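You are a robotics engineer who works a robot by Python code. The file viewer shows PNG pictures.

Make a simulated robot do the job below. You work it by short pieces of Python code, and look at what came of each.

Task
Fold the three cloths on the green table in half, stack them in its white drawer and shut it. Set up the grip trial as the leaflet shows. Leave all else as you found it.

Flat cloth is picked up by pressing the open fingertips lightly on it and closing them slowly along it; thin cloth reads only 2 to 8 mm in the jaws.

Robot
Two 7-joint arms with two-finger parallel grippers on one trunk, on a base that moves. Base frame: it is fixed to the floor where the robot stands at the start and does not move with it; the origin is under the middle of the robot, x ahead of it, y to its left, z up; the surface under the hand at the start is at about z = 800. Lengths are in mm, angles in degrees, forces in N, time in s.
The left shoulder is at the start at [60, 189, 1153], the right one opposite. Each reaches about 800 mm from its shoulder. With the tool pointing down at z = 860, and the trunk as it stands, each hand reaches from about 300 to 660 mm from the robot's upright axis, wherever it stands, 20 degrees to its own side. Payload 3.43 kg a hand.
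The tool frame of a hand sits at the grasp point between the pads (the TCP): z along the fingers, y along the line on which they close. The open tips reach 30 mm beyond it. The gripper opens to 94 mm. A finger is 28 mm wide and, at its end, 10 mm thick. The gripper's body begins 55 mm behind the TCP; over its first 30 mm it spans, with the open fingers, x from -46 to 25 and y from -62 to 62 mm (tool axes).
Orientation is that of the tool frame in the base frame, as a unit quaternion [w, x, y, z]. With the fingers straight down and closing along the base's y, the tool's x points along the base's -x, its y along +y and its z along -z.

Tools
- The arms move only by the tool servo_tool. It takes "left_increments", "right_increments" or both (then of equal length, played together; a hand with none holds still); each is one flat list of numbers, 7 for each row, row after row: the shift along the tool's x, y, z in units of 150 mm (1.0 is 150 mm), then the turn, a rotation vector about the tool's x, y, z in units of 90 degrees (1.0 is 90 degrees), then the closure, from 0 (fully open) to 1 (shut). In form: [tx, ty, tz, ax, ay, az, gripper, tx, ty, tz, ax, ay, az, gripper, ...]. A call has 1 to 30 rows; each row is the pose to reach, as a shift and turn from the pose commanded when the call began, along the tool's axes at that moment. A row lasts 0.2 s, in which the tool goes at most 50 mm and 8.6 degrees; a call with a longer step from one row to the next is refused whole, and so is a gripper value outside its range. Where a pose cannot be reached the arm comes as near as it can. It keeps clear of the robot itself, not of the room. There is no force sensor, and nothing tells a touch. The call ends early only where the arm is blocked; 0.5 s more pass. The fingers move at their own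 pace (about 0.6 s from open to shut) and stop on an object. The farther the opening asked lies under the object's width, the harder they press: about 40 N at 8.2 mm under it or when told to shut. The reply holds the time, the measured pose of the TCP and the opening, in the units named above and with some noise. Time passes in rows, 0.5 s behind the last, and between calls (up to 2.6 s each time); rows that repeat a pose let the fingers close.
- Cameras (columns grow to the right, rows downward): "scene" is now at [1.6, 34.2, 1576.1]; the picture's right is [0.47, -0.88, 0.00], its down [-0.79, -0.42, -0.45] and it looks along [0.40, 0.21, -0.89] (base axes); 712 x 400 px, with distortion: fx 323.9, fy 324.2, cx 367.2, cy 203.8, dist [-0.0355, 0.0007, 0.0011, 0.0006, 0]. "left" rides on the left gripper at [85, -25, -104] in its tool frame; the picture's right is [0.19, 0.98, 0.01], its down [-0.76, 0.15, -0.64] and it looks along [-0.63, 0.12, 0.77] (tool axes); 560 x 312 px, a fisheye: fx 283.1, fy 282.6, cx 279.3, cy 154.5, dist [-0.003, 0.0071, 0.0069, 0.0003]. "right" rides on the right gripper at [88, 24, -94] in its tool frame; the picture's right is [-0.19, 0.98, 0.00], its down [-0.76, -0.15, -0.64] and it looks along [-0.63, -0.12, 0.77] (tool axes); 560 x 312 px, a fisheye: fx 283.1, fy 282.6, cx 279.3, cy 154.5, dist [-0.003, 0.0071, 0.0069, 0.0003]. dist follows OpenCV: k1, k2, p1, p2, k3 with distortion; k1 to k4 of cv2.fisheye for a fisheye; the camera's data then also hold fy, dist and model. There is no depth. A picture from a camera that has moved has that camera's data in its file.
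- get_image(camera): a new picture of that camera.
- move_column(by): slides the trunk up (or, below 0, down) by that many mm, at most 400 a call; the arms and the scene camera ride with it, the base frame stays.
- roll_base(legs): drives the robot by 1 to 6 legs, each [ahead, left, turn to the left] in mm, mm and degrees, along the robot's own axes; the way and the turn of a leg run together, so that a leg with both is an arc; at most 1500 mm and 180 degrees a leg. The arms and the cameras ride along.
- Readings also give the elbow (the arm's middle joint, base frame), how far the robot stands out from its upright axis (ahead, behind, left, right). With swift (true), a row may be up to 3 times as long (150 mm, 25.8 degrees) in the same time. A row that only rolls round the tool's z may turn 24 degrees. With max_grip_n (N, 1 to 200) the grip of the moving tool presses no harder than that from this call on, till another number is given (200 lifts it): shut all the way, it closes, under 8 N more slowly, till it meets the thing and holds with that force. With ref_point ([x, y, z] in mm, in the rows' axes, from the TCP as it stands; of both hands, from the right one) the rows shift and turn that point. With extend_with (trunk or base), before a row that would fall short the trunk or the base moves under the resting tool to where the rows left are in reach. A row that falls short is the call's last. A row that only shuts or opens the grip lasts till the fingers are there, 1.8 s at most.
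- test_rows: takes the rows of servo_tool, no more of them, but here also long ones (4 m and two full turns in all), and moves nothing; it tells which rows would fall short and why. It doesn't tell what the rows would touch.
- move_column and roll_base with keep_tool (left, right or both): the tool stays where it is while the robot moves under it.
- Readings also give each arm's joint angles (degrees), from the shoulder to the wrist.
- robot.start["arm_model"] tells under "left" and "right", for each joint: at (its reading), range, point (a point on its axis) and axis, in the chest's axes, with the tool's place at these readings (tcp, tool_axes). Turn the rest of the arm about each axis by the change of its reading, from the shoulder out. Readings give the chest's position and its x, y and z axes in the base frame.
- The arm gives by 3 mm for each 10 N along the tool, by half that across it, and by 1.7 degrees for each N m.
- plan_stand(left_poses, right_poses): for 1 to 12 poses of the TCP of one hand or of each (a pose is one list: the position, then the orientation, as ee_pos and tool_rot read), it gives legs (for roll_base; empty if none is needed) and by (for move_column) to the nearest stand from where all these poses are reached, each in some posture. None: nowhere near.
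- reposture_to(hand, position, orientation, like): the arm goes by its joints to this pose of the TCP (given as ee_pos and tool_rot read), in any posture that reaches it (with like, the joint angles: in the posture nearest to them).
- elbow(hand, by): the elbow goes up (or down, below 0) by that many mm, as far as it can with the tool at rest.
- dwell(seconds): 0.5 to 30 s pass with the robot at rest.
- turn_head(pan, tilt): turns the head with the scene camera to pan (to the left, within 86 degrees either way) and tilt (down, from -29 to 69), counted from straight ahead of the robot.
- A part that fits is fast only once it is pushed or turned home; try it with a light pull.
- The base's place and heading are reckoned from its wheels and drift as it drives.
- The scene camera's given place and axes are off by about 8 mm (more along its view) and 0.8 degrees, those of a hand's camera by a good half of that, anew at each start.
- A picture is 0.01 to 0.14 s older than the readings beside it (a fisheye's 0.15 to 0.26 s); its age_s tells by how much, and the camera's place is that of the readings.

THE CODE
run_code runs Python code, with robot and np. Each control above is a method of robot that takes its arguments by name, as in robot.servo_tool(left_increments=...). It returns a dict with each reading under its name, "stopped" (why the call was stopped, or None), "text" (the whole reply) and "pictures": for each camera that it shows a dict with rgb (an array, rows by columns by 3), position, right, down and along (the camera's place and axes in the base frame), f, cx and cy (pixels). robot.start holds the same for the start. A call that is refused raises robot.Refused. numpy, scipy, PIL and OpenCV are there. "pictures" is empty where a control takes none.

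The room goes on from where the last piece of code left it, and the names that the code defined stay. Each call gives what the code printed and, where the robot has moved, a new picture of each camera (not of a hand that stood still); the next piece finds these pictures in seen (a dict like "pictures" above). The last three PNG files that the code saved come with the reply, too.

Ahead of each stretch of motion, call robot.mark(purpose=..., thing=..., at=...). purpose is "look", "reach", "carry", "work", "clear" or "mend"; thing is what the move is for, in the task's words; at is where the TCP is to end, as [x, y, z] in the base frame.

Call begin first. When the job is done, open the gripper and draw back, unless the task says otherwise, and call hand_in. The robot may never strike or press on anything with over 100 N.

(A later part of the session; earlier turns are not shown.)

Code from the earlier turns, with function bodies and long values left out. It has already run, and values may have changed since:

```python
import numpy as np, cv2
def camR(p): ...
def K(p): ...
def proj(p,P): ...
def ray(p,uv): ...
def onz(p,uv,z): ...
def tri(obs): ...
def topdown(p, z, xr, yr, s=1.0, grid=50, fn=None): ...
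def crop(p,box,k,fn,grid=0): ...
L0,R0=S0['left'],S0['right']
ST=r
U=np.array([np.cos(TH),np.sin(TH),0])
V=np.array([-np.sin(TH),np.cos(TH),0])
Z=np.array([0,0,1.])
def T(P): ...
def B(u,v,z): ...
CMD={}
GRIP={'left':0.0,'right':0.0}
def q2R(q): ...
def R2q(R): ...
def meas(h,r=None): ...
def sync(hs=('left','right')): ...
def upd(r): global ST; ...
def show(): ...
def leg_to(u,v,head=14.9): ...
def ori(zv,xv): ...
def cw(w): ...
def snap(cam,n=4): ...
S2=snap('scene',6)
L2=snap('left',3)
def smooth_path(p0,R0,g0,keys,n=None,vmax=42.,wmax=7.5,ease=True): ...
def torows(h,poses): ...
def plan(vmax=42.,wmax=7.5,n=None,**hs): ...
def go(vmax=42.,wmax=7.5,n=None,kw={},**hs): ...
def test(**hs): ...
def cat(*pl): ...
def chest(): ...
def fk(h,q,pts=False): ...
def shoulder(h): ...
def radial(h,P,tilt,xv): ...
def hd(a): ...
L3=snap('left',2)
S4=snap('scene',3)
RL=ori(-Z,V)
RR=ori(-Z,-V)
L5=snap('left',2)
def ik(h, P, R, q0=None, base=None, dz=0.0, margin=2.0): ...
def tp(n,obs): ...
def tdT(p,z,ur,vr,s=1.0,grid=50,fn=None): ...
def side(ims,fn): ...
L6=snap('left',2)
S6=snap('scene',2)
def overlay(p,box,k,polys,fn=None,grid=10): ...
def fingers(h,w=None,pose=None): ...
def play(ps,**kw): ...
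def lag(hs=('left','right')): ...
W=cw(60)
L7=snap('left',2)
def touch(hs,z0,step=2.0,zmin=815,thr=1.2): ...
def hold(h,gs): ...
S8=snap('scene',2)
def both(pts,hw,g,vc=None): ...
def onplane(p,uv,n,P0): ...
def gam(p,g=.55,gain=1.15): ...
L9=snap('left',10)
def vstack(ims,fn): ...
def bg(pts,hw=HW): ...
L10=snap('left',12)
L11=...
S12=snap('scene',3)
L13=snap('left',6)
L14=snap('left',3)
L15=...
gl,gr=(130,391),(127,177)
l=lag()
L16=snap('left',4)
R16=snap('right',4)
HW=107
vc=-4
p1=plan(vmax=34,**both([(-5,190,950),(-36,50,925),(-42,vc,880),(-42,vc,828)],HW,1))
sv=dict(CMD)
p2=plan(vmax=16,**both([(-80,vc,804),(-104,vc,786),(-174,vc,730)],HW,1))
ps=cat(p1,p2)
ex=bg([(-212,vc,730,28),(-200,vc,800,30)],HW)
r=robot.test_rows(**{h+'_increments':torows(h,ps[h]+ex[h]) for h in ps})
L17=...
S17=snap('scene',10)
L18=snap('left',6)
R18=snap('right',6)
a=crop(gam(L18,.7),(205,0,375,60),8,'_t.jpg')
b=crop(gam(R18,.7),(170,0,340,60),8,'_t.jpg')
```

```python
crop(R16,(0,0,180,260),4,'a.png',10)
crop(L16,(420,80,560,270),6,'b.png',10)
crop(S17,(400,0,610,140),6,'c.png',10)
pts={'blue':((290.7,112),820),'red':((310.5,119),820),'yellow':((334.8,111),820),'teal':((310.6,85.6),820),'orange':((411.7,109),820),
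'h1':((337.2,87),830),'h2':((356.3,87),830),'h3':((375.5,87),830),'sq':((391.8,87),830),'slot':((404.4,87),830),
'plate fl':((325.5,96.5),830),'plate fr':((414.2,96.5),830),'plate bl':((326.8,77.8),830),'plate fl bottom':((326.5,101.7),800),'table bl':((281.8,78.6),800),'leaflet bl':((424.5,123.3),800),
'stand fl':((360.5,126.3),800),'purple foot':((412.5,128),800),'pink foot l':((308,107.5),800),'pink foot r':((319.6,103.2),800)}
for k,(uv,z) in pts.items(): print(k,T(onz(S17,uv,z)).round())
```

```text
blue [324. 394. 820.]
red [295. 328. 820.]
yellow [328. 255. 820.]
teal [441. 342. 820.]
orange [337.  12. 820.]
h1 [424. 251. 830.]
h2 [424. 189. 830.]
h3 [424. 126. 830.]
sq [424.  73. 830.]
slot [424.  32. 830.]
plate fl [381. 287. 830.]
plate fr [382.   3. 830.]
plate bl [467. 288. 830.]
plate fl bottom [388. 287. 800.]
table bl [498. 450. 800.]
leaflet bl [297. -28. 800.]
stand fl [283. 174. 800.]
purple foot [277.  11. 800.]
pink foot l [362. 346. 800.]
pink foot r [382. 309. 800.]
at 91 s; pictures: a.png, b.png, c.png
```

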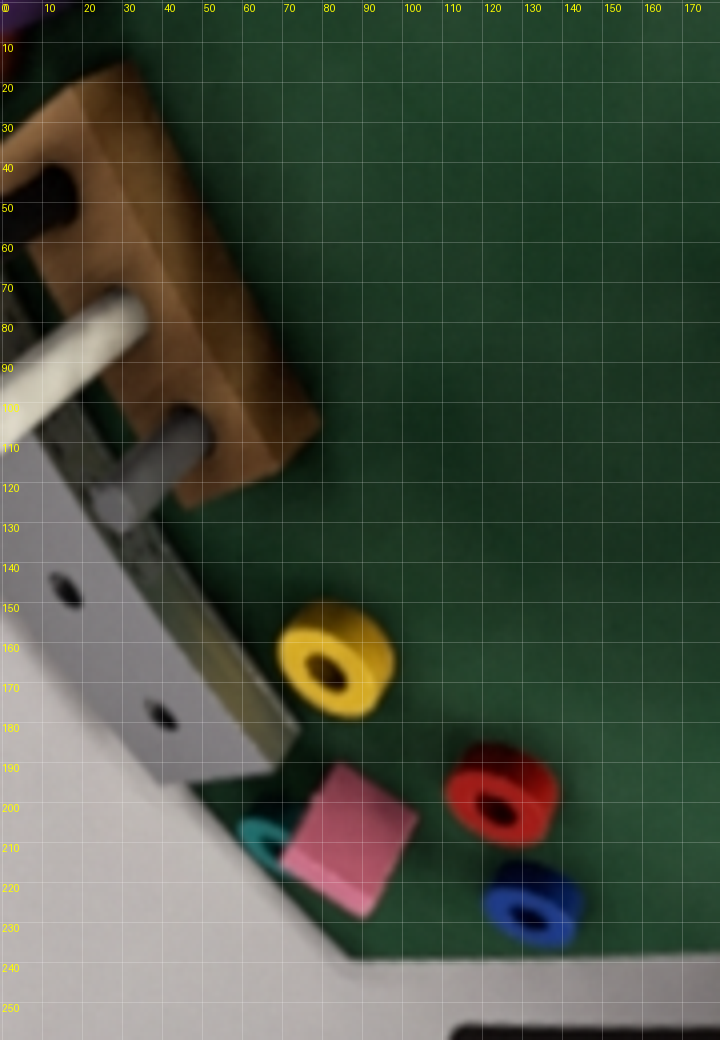

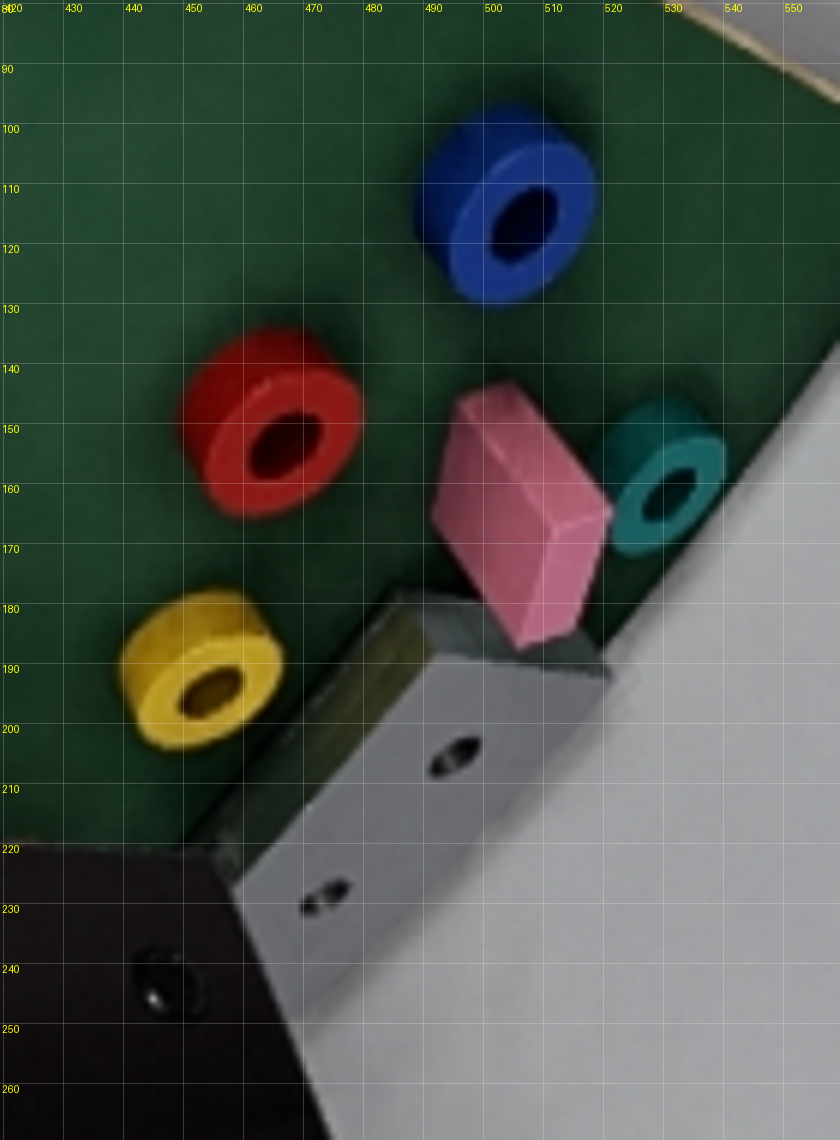

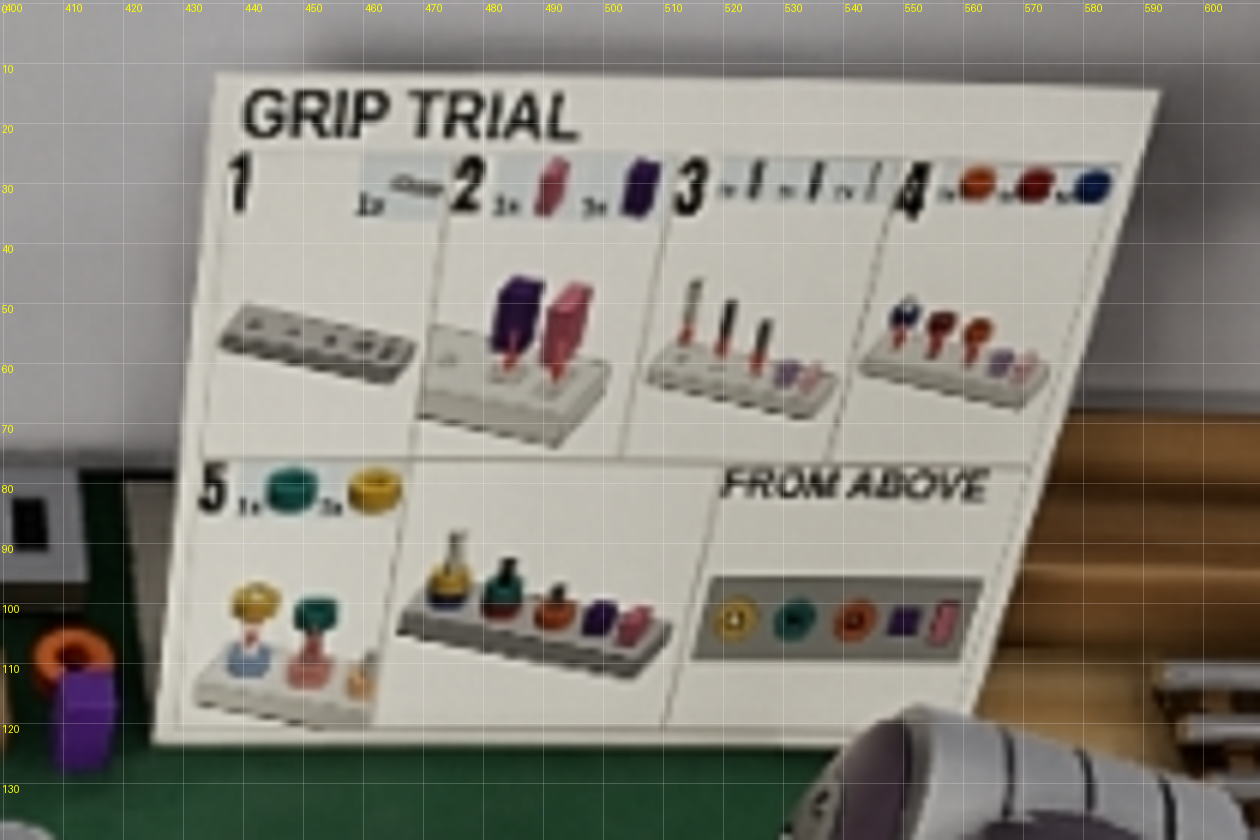

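```python
tp('leaflet top left',[(S17,(435.3,11.5)),(S6,(323,8.5)),(S2,(378.7,68.3))])
tp('leaflet top left',[(S17,(435.3,11.5)),(S12,(323,10))])
tp('plate fl',[(S17,(325.5,96.5)),(L16,(491.5,188.5)),(R16,(67.5,192.5))])
tp('plate fl bottom',[(S17,(326.5,101.7)),(L16,(485,177)),(R16,(74.3,181.5))])
tp('h1',[(S17,(337.2,87)),(L16,(495.3,205.7)),(R16,(39.5,178.3))])
tp('h2',[(S17,(356.3,87)),(L16,(473.5,229)),(R16,(15.8,147))])
tp('yellow',[(S17,(334.8,111)),(L16,(454.5,194.8)),(R16,(81,167.8))])
tp('red',[(S17,(310.5,119)),(L16,(467,153.7)),(R16,(123.3,201.7))])
tp('blue',[(S17,(290.7,112)),(L16,(507,117)),(R16,(131.7,228.7))])
tp('teal',[(S17,(310.6,85.6)),(L16,(531,162))])
tp('pink top near left',[(S17,(305,95.3)),(L16,(511.7,167.7)),(R16,(92.3,226.7))])
tp('pink foot near left',[(S17,(308,107.5)),(L16,(495.3,146.5)),(R16,(104,203.5))])
tp('pink foot near right',[(S17,(319.6,103.2)),(L16,(491.3,165.5)),(R16,(84.5,190))])
tp('grey top',[(S17,(367,104.8)),(R16,(28,127))])
RX=ori(-Z,-U)
tg=[(424,32,860),(424,32,920),(424,251,1010),(424,189,980),(441,342,830),(441,342,900),(324,394,830),(290,12,860),(310,105,990)]
for bs in [(-140,20),(-160,20),(-180,20),(-160,50),(-160,0)]:
    for dz in (0,60):
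        print(bs,dz,[round(ik('left',B(*t),RX,q0=[0,60,10,60,0,40,0],base=bs,dz=dz)[1]) for t in tg])
```

```text
leaflet top left [ 433.5  -25.1 1078.7] [[-0.0, -0.6], [-0.1, -0.1], [0.1, 0.5]]
leaflet top left [ 427.3  -23.7 1080.9] [[-0.2, -0.0], [0.2, -0.0]]
plate fl [379.1 287.6 824.4] [[-0.1, 1.6], [0.1, -0.8], [-3.3, 1.6]]
plate fl bottom [380.6 287.8 799.9] [[-0.3, 1.7], [0.1, -0.5], [-3.4, 1.3]]
h1 [423.  253.1 823.7] [[-0.4, 1.6], [-0.2, -1.1], [-3.9, 1.5]]
h2 [423.2 190.6 823.5] [[-0.5, 1.6], [0.1, -0.9], [-4.0, 1.1]]
yellow [327.  255.8 813.5] [[-0.1, 1.7], [0.1, -0.5], [-3.5, 1.7]]
red [295.5 329.3 812.6] [[0.1, 1.4], [-0.6, -1.0], [-3.1, 2.2]]
blue [325.  395.5 811.6] [[0.0, 1.6], [-1.0, -1.3], [-3.4, 2.3]]
teal [446.4 342.1 813.9] [[0.2, 0.3], [0.8, 0.1]]
pink top near left [358.1 345.4 845.6] [[0.7, 2.7], [1.8, -1.0], [-3.3, 2.6]]
pink foot near left [355.7 344.3 799.1] [[0.3, 1.7], [-0.2, -1.3], [-3.2, 2.4]]
pink foot near right [376.5 310.2 798. ] [[-0.2, 1.6], [-0.5, -0.9], [-3.6, 1.7]]
grey top [318.4 157.2 851.1] [[-1.3, 1.2], [-4.2, -1.0]]
(-140, 20) 0 [0, 0, 7, 0, 0, 0, 0, 0, 0]
(-140, 20) 60 [0, 0, 0, 0, 0, 0, 0, 0, 0]
(-160, 20) 0 [0, 7, 17, 6, 1, 7, 0, 0, 0]
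(-160, 20) 60 [0, 0, 0, 0, 3, 1, 0, 0, 0]
(-180, 20) 0 [11, 18, 26, 17, 13, 19, 0, 0, 0]
(-180, 20) 60 [10, 11, 10, 3, 16, 14, 0, 0, 0]
(-160, 50) 0 [5, 13, 16, 7, 0, 3, 0, 0, 0]
(-160, 50) 60 [4, 5, 0, 0, 0, 0, 0, 0, 0]
(-160, 0) 0 [0, 4, 18, 6, 4, 10, 0, 0, 0]
(-160, 0) 60 [0, 0, 0, 0, 6, 4, 0, 0, 0]
at 91 s; pictures: none, as the robot has not moved
```

```python
crop(gam(S17),(160,160,300,220),8,'a.png',10)
crop(gam(S8),(320,80,420,170),10,'b.png',10)
crop(gam(S4),(340,240,430,330),10,'c.png',10)
print(T(onz(S17,[(220,196)],0)).round(),T(onz(S17,[(220,184)],80)).round())
print(T(onz(L16,[(560,135),(520,188)],800)).round())
```

```text
[478. 986.   0.] [508. 960.  80.]
[[497. 398. 800.]
 [496. 277. 800.]]
at 91 s; pictures: a.png, b.png, c.png
```

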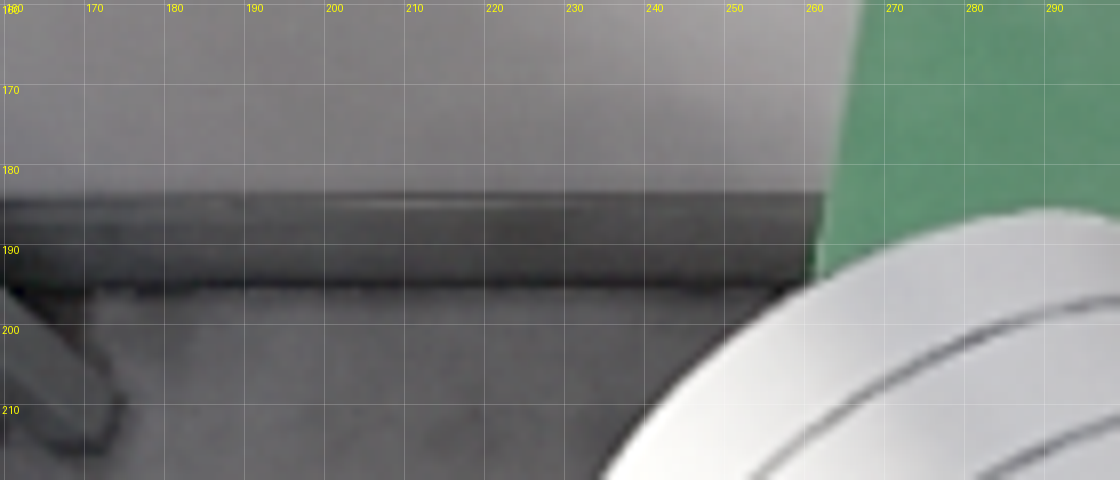

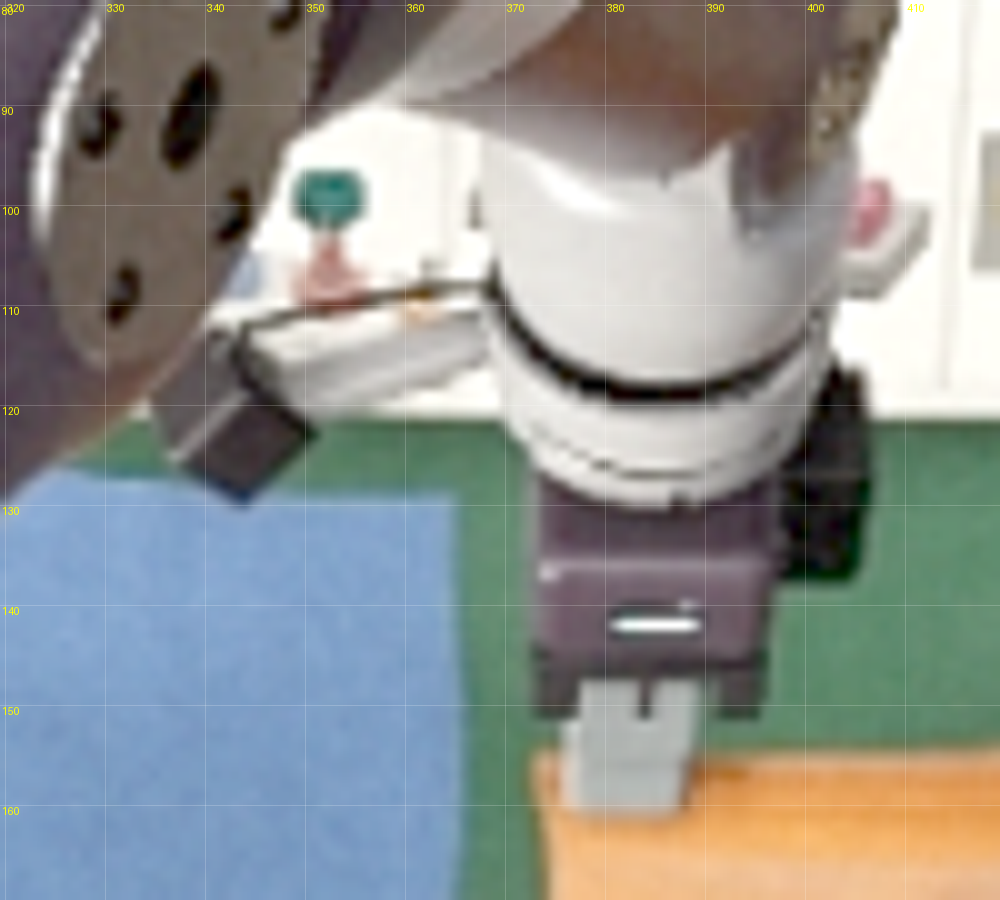

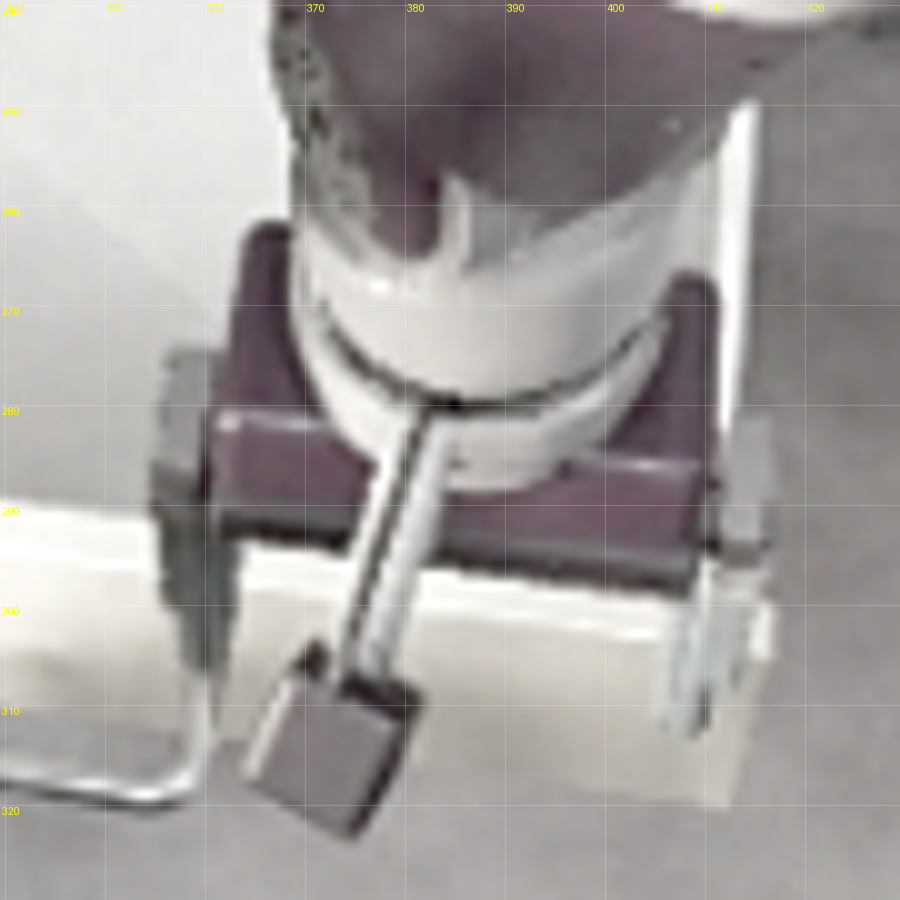

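```python
robot.mark(purpose='reach',thing='white drawer handle',at=B(-321,-35,726).tolist())
lg=leg_to(-680,150,15.1);print(lg)
upd(robot.roll_base(legs=[lg]));sync();show()
R19=snap('right',3);L19=snap('left',3);S19=snap('scene',4)
crop(R19,(60,60,300,240),5,'a.png',10);crop(L19,(280,0,520,200),5,'b.png',10)
```

```text
[-265.61475176041665, 0.6214085510077894, 0.0]
left T [-413.7  105.7  850.1] cmd [-413.7  105.7  850.1] z [-0.003  0.    -1.   ] x [0.001 1.    0.   ] w 27.7 q [-49.1, 33.9, 31.3, 108.8, 0.0, 5.9, -41.2]
right T [-412.9 -109.   849.9] cmd [-412.9 -109.   849.9] z [-0.002 -0.001 -1.   ] x [-0.002 -1.     0.001] w 28.5 q [19.4, 15.2, 55.2, 114.3, 0.7, -4.7, -109.7]
base [-681.4  149.5    0. ] 15.2 chest z 1154.6 t 92.8 stopped None
at 93 s; pictures: scene, right, left, a.png, b.png
```

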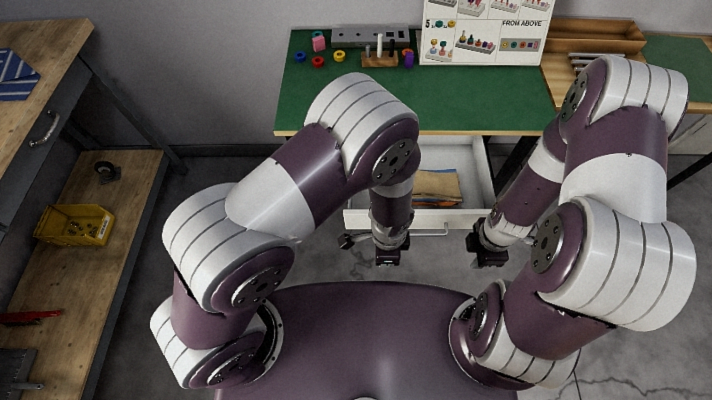

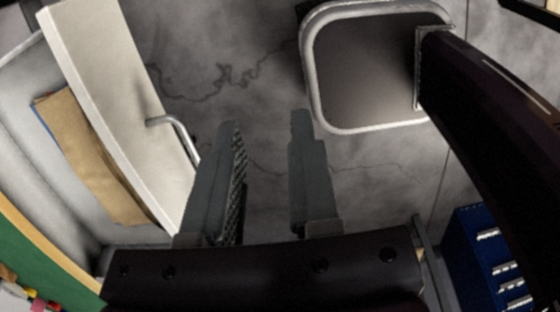

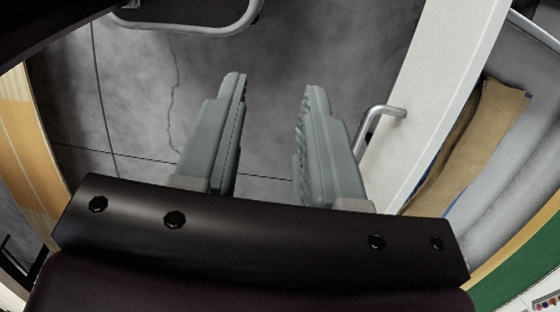

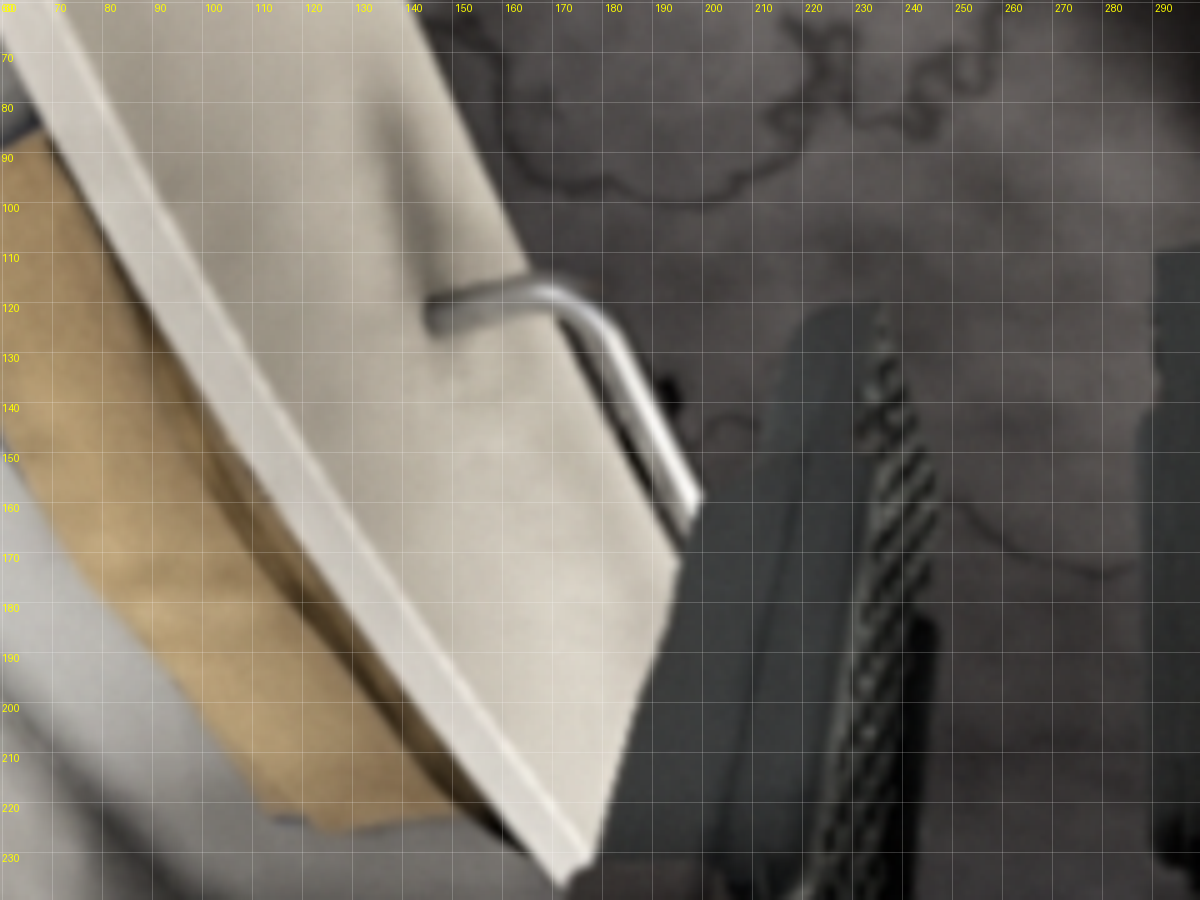

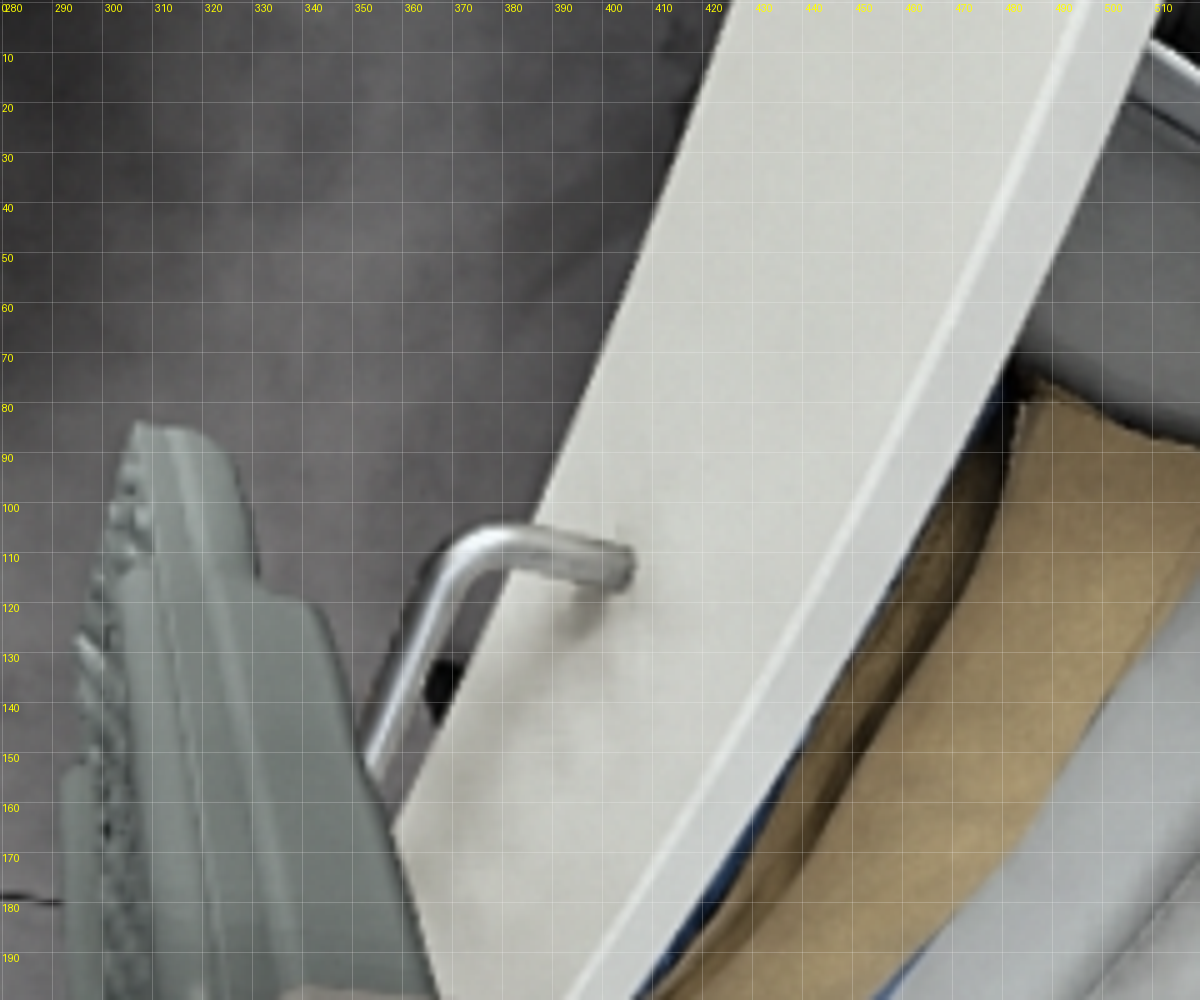

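```python
print('bar',T(onz(R19,[(183,135),(192,153)],715)).round().tolist(),T(onz(L19,[(366,120),(355,146)],715)).round().tolist())
L19=snap('left',10);R19=snap('right',10);S19=snap('scene',10)
crop(gam(L19,.8,1.1),(395,60,545,230),7,'a.png',10)
crop(gam(R19,.8,1.1),(20,70,180,235),7,'b.png',10)
crop(S19,(400,155,480,215),14,'c.png',10)
tp('tan top free corner L',[(L19,(526,91)),(L18,(348.5,23))])
tp('tan fold corner L',[(L19,(486.5,76.5)),(L18,(235,12.3))])
```

```text
bar [[-310.0, -53.0, 715.0], [-311.0, -28.0, 715.0]] [[-312.0, 52.0, 715.0], [-311.0, 18.0, 715.0]]
tan top free corner L [-91.8 138.  691.6] [[-0.4, 1.0], [0.4, -1.6]]
tan fold corner L [-192.4  133.6  712.4] [[-1.1, 3.4], [0.7, -4.7]]
at 93 s; pictures: a.png, b.png, c.png
```

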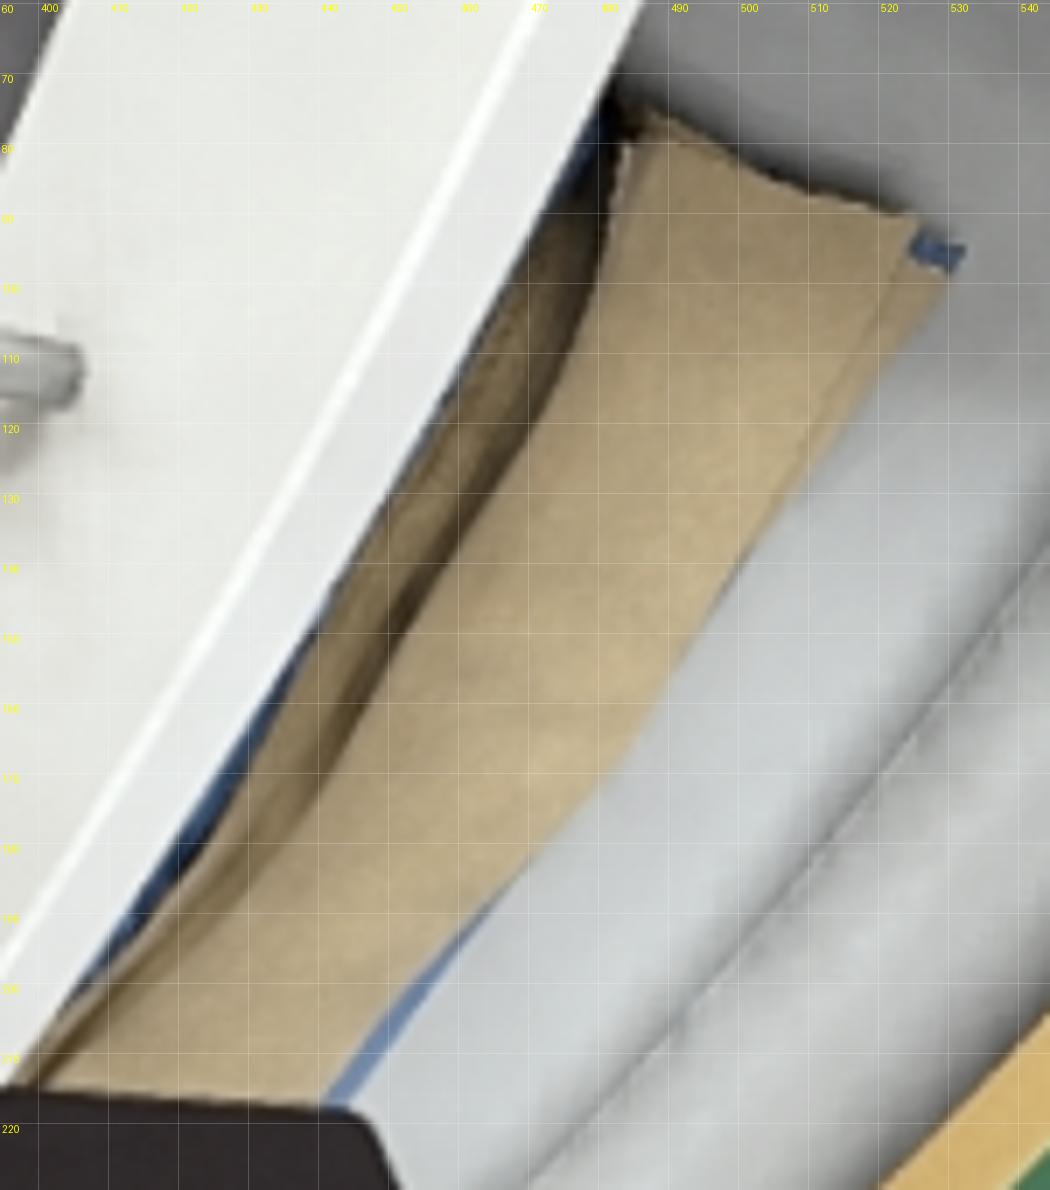

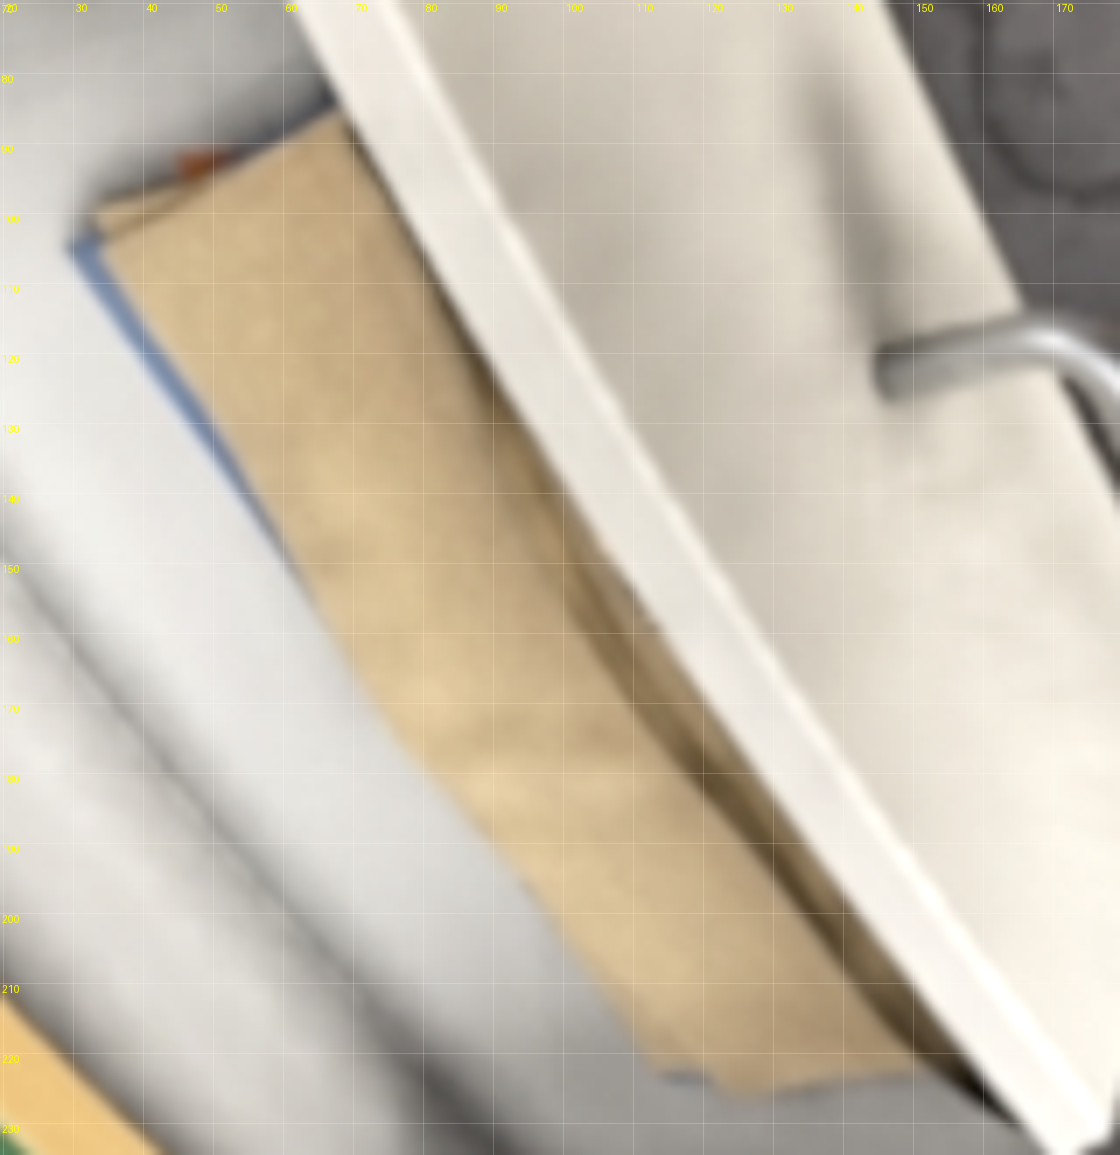

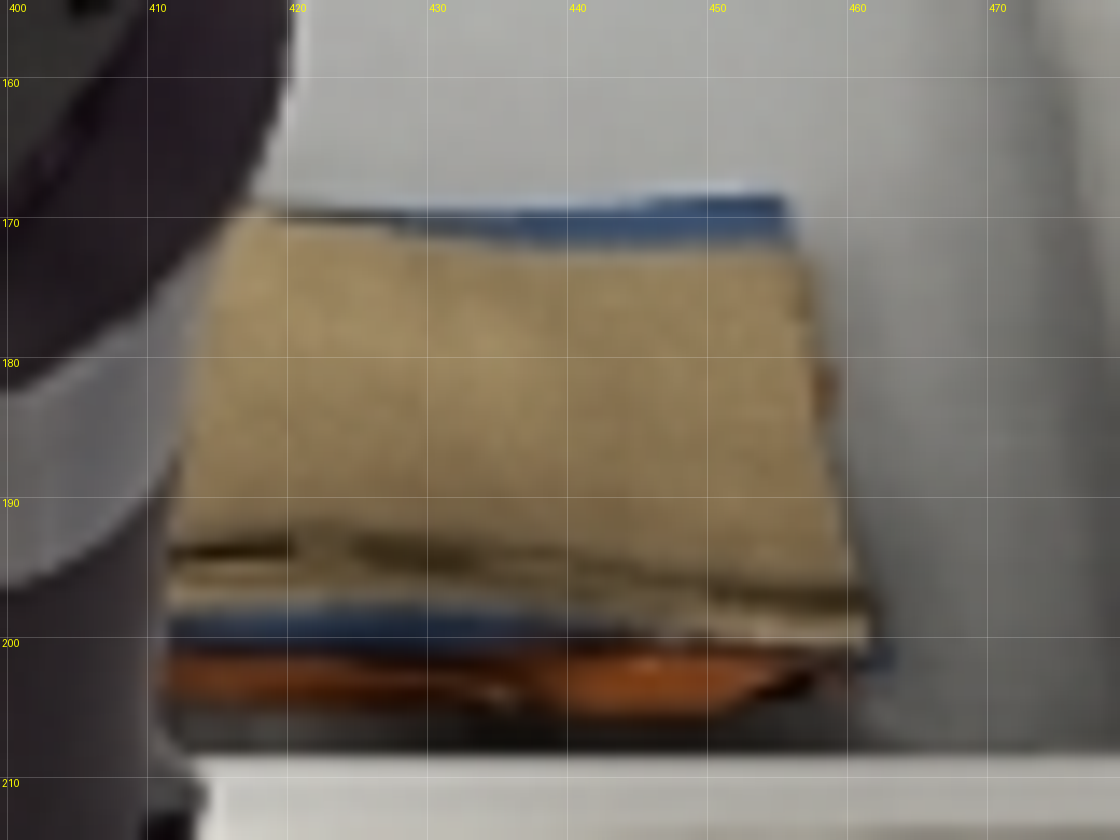

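```python
th=np.radians(48);zd=np.cos(th)*U-np.sin(th)*Z
RH=ori(zd,-V);bar=B(-311,-36,715);G=bar-14*zd;pre=bar-62*zd
p0=CMD['right'][0]
kr=[]
for s in np.linspace(0,1,7)[1:]:
    P=p0+(pre-p0)*s;kr.append((P,radial('right',P,42*s,-V),cw(28+8*s)))
kr[-1]=(pre,RH,cw(36))
RP=ori(-Z,hd(31.4))
kl=[(B(-340,260,890),ori(-Z,hd(65)),cw(44)),(B(-245,450,900),RP,cw(58))]
ps=plan(right=kr,left=kl,vmax=38)
ps['right']+=[(bar-45*zd,RH,cw(36)),(bar-28*zd,RH,cw(36)),(G,RH,cw(36)),(G,RH,cw(36))];ps['left']+=[ps['left'][-1]]*4
ex=[(G+d*U,RH,1) for d in(50,100,150,200,250,285)]
r=robot.test_rows(right_increments=torows('right',ps['right']+ex),left_increments=torows('left',ps['left']+[ps['left'][-1]]*6));print(r['text'])
if 'every row' in r['text']:
    robot.mark(purpose='reach',thing='white drawer handle',at=G.tolist())
    play(ps);play({'right':[(G,RH,1)]},max_grip_n=30);show();print(lag())
```

```text
every row is in reach
left T [-246.9  451.   900.3] cmd [-245.  450.  900.] z [ 0.  0. -1.] x [0.853 0.523 0.   ] w 57.8 q [16.3, 36.2, 21.1, 98.7, 0.0, 23.8, -165.1]
right T [-321.6  -34.7  726.8] cmd [-320.4  -36.   725.4] z [ 0.67  -0.002 -0.742] x [ 0.007 -1.     0.009] w 9.9 q [-0.7, 45.5, 80.6, 74.6, 0.7, -62.9, -90.3]
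base [-681.3  149.5    0. ] 15.2 chest z 1154.8 t 97.4 stopped None
{'left': [-1.9, 1.0, 0.3], 'right': [-1.3, 1.3, 1.4]}
at 97 s; pictures: scene, right, left
```

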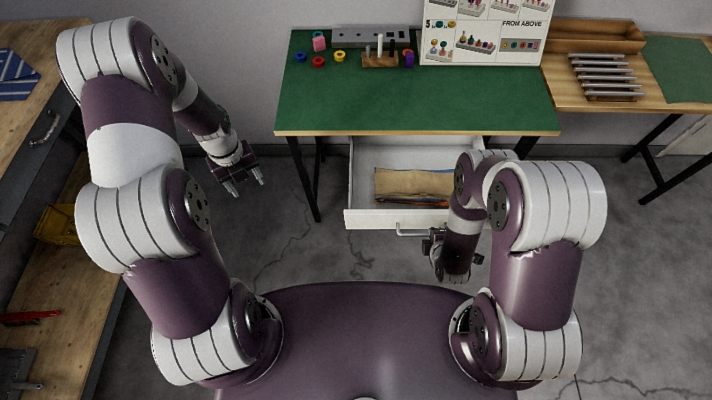

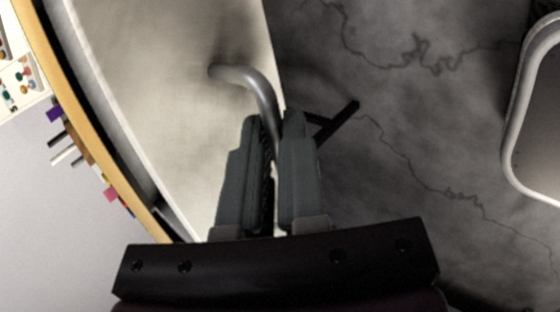

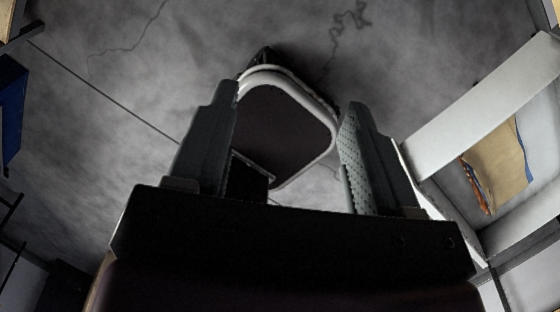

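```python
robot.mark(purpose='work',thing='white drawer',at=(G+281*U).tolist())
s=np.linspace(0,1,17)[1:];d=276*(3*s**2-2*s**3)
play({'right':[(G+x*U,RH,1) for x in list(d)+[280,284]]});print(lag(('right',)));show()
```

```text
{'right': [-5.7, 1.7, 2.0]}
left T [-248.4  451.6  900.6] cmd [-245.  450.  900.] z [ 0.002  0.    -1.   ] x [0.853 0.523 0.002] w 57.8 q [16.3, 36.1, 21.1, 98.8, 0.0, 23.8, -165.1]
right T [-42.  -34.3 727.4] cmd [-36.4 -36.  725.4] z [ 0.664  0.002 -0.748] x [ 0.014 -1.     0.01 ] w 9.9 q [0.0, 73.8, 39.2, 39.6, 0.1, -14.3, -90.8]
base [-681.5  149.6    0. ] 15.2 chest z 1154.5 t 101.3 stopped None
at 101 s; pictures: scene, right
```

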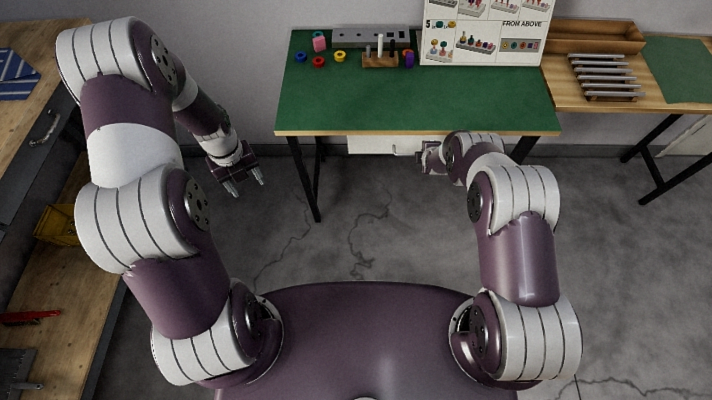

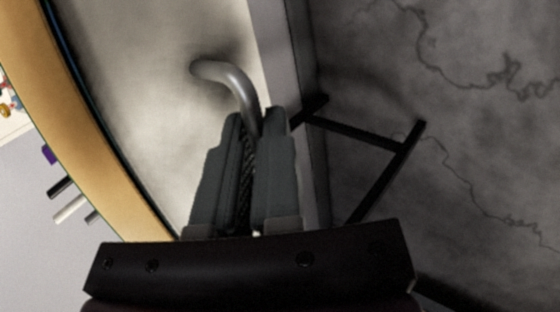

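```python
Gs=G+279.5*U
robot.mark(purpose='clear',thing='white drawer handle',at=B(-340,-130,930).tolist())
rows=[(Gs,RH,1),(Gs,RH,cw(34)),(Gs-6*zd,RH,cw(34)),(Gs-22*zd,RH,cw(34))]
sv=dict(CMD);CMD['right']=(Gs-22*zd,RH);GRIP['right']=cw(34)
p0=Gs-48*zd;p1=B(-340,-130,930);kr=[(p0,RH,cw(34))]
for s in np.linspace(0,1,7)[1:]:
    P=p0+(p1-p0)*s;kr.append((P,radial('right',P,42*(1-s),-V),cw(34+60*s)))
rows+=plan(right=kr,vmax=40)['right'];CMD.update(sv)
r=robot.test_rows(right_increments=torows('right',rows));print(r['text'])
if 'every row' in r['text']:
    play({'right':rows},max_grip_n=200);show()
    S20=snap('scene',6);crop(S20,(260,110,570,180),5,'a.png',10)
```

```text
every row is in reach
left T [-247.1  450.7  900.5] cmd [-245.  450.  900.] z [ 0.  0. -1.] x [0.853 0.523 0.   ] w 57.8 q [16.3, 36.4, 21.1, 98.6, 0.0, 23.8, -165.1]
right T [-341.9 -129.3  931.1] cmd [-340. -130.  930.] z [ 0.006  0.002 -1.   ] x [-0.002 -1.    -0.002] w 91.6 q [18.9, 0.0, 56.8, 100.2, 0.7, 22.7, -109.2]
base [-681.4  149.5    0. ] 15.2 chest z 1155.3 t 104.8 stopped None
at 105 s; pictures: scene, right, a.png
```

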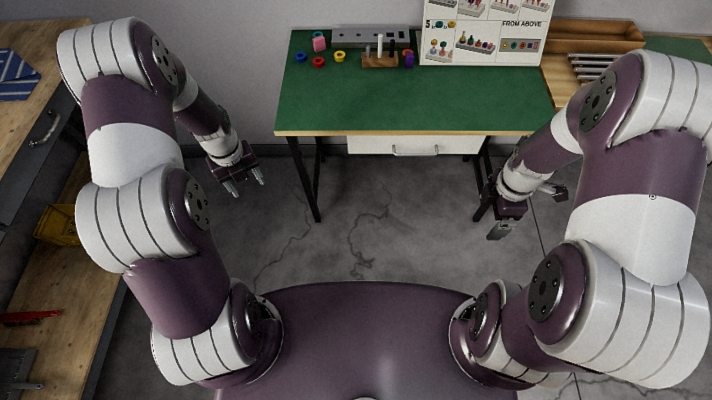

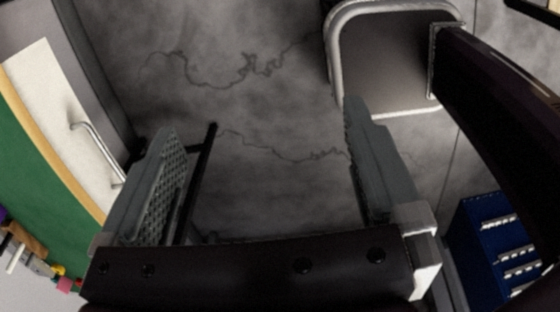

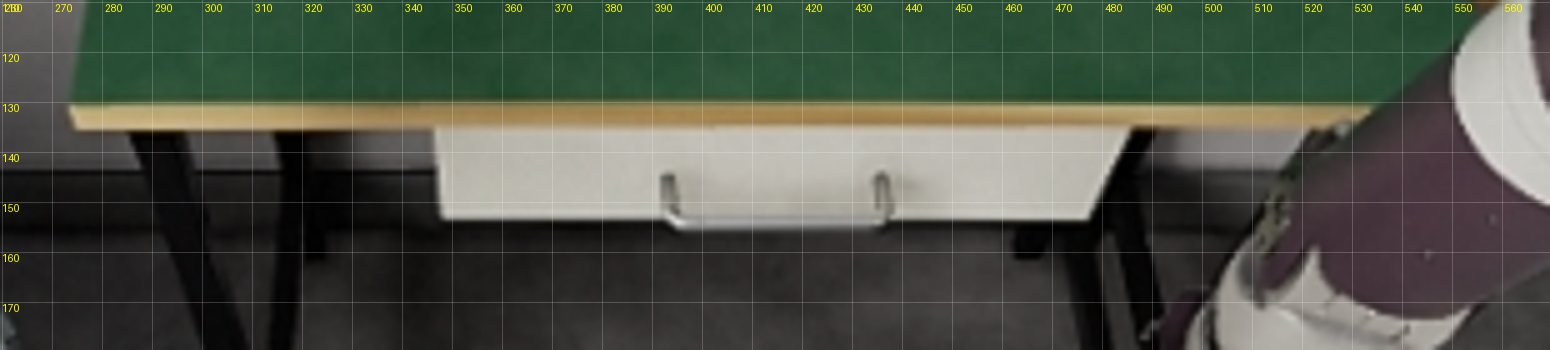

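```python
LP={'L0':(L0,93.9),'L2':(L2,93.9),'L3':(L3,44.1),'L5':(L5,49.8),'L6':(L6,49.8),'L7':(L7,60),'L9':(L9,1.9),'L10':(L10,59.7),'L11':(L11,59.7),'L13':(L13,60),'L14':(L14,60),'L15':(L15,60),'L16':(L16,1.9),'L17':(L17,1.9),'L18':(L18,27.7),'L19':(L19,27.7)}
crop(gam(L13,.5,1.1),(100,70,300,290),6,'a.png',10)
crop(gam(L13,.5,1.1),(300,70,500,290),6,'b.png',10)
p,R=meas('left');q=snap('left',4);print(R.T@(q['position']-p),(R.T@camR(q)).round(4))
MP=R.T@(q['position']-p);MR=R.T@camR(q)
```

```text
[  81.09531905  -21.55456398 -103.4       ] [[ 0.1898 -0.7568 -0.6255]
 [ 0.9818  0.1498  0.1167]
 [ 0.0053 -0.6363  0.7714]]
at 105 s; pictures: a.png, b.png
```

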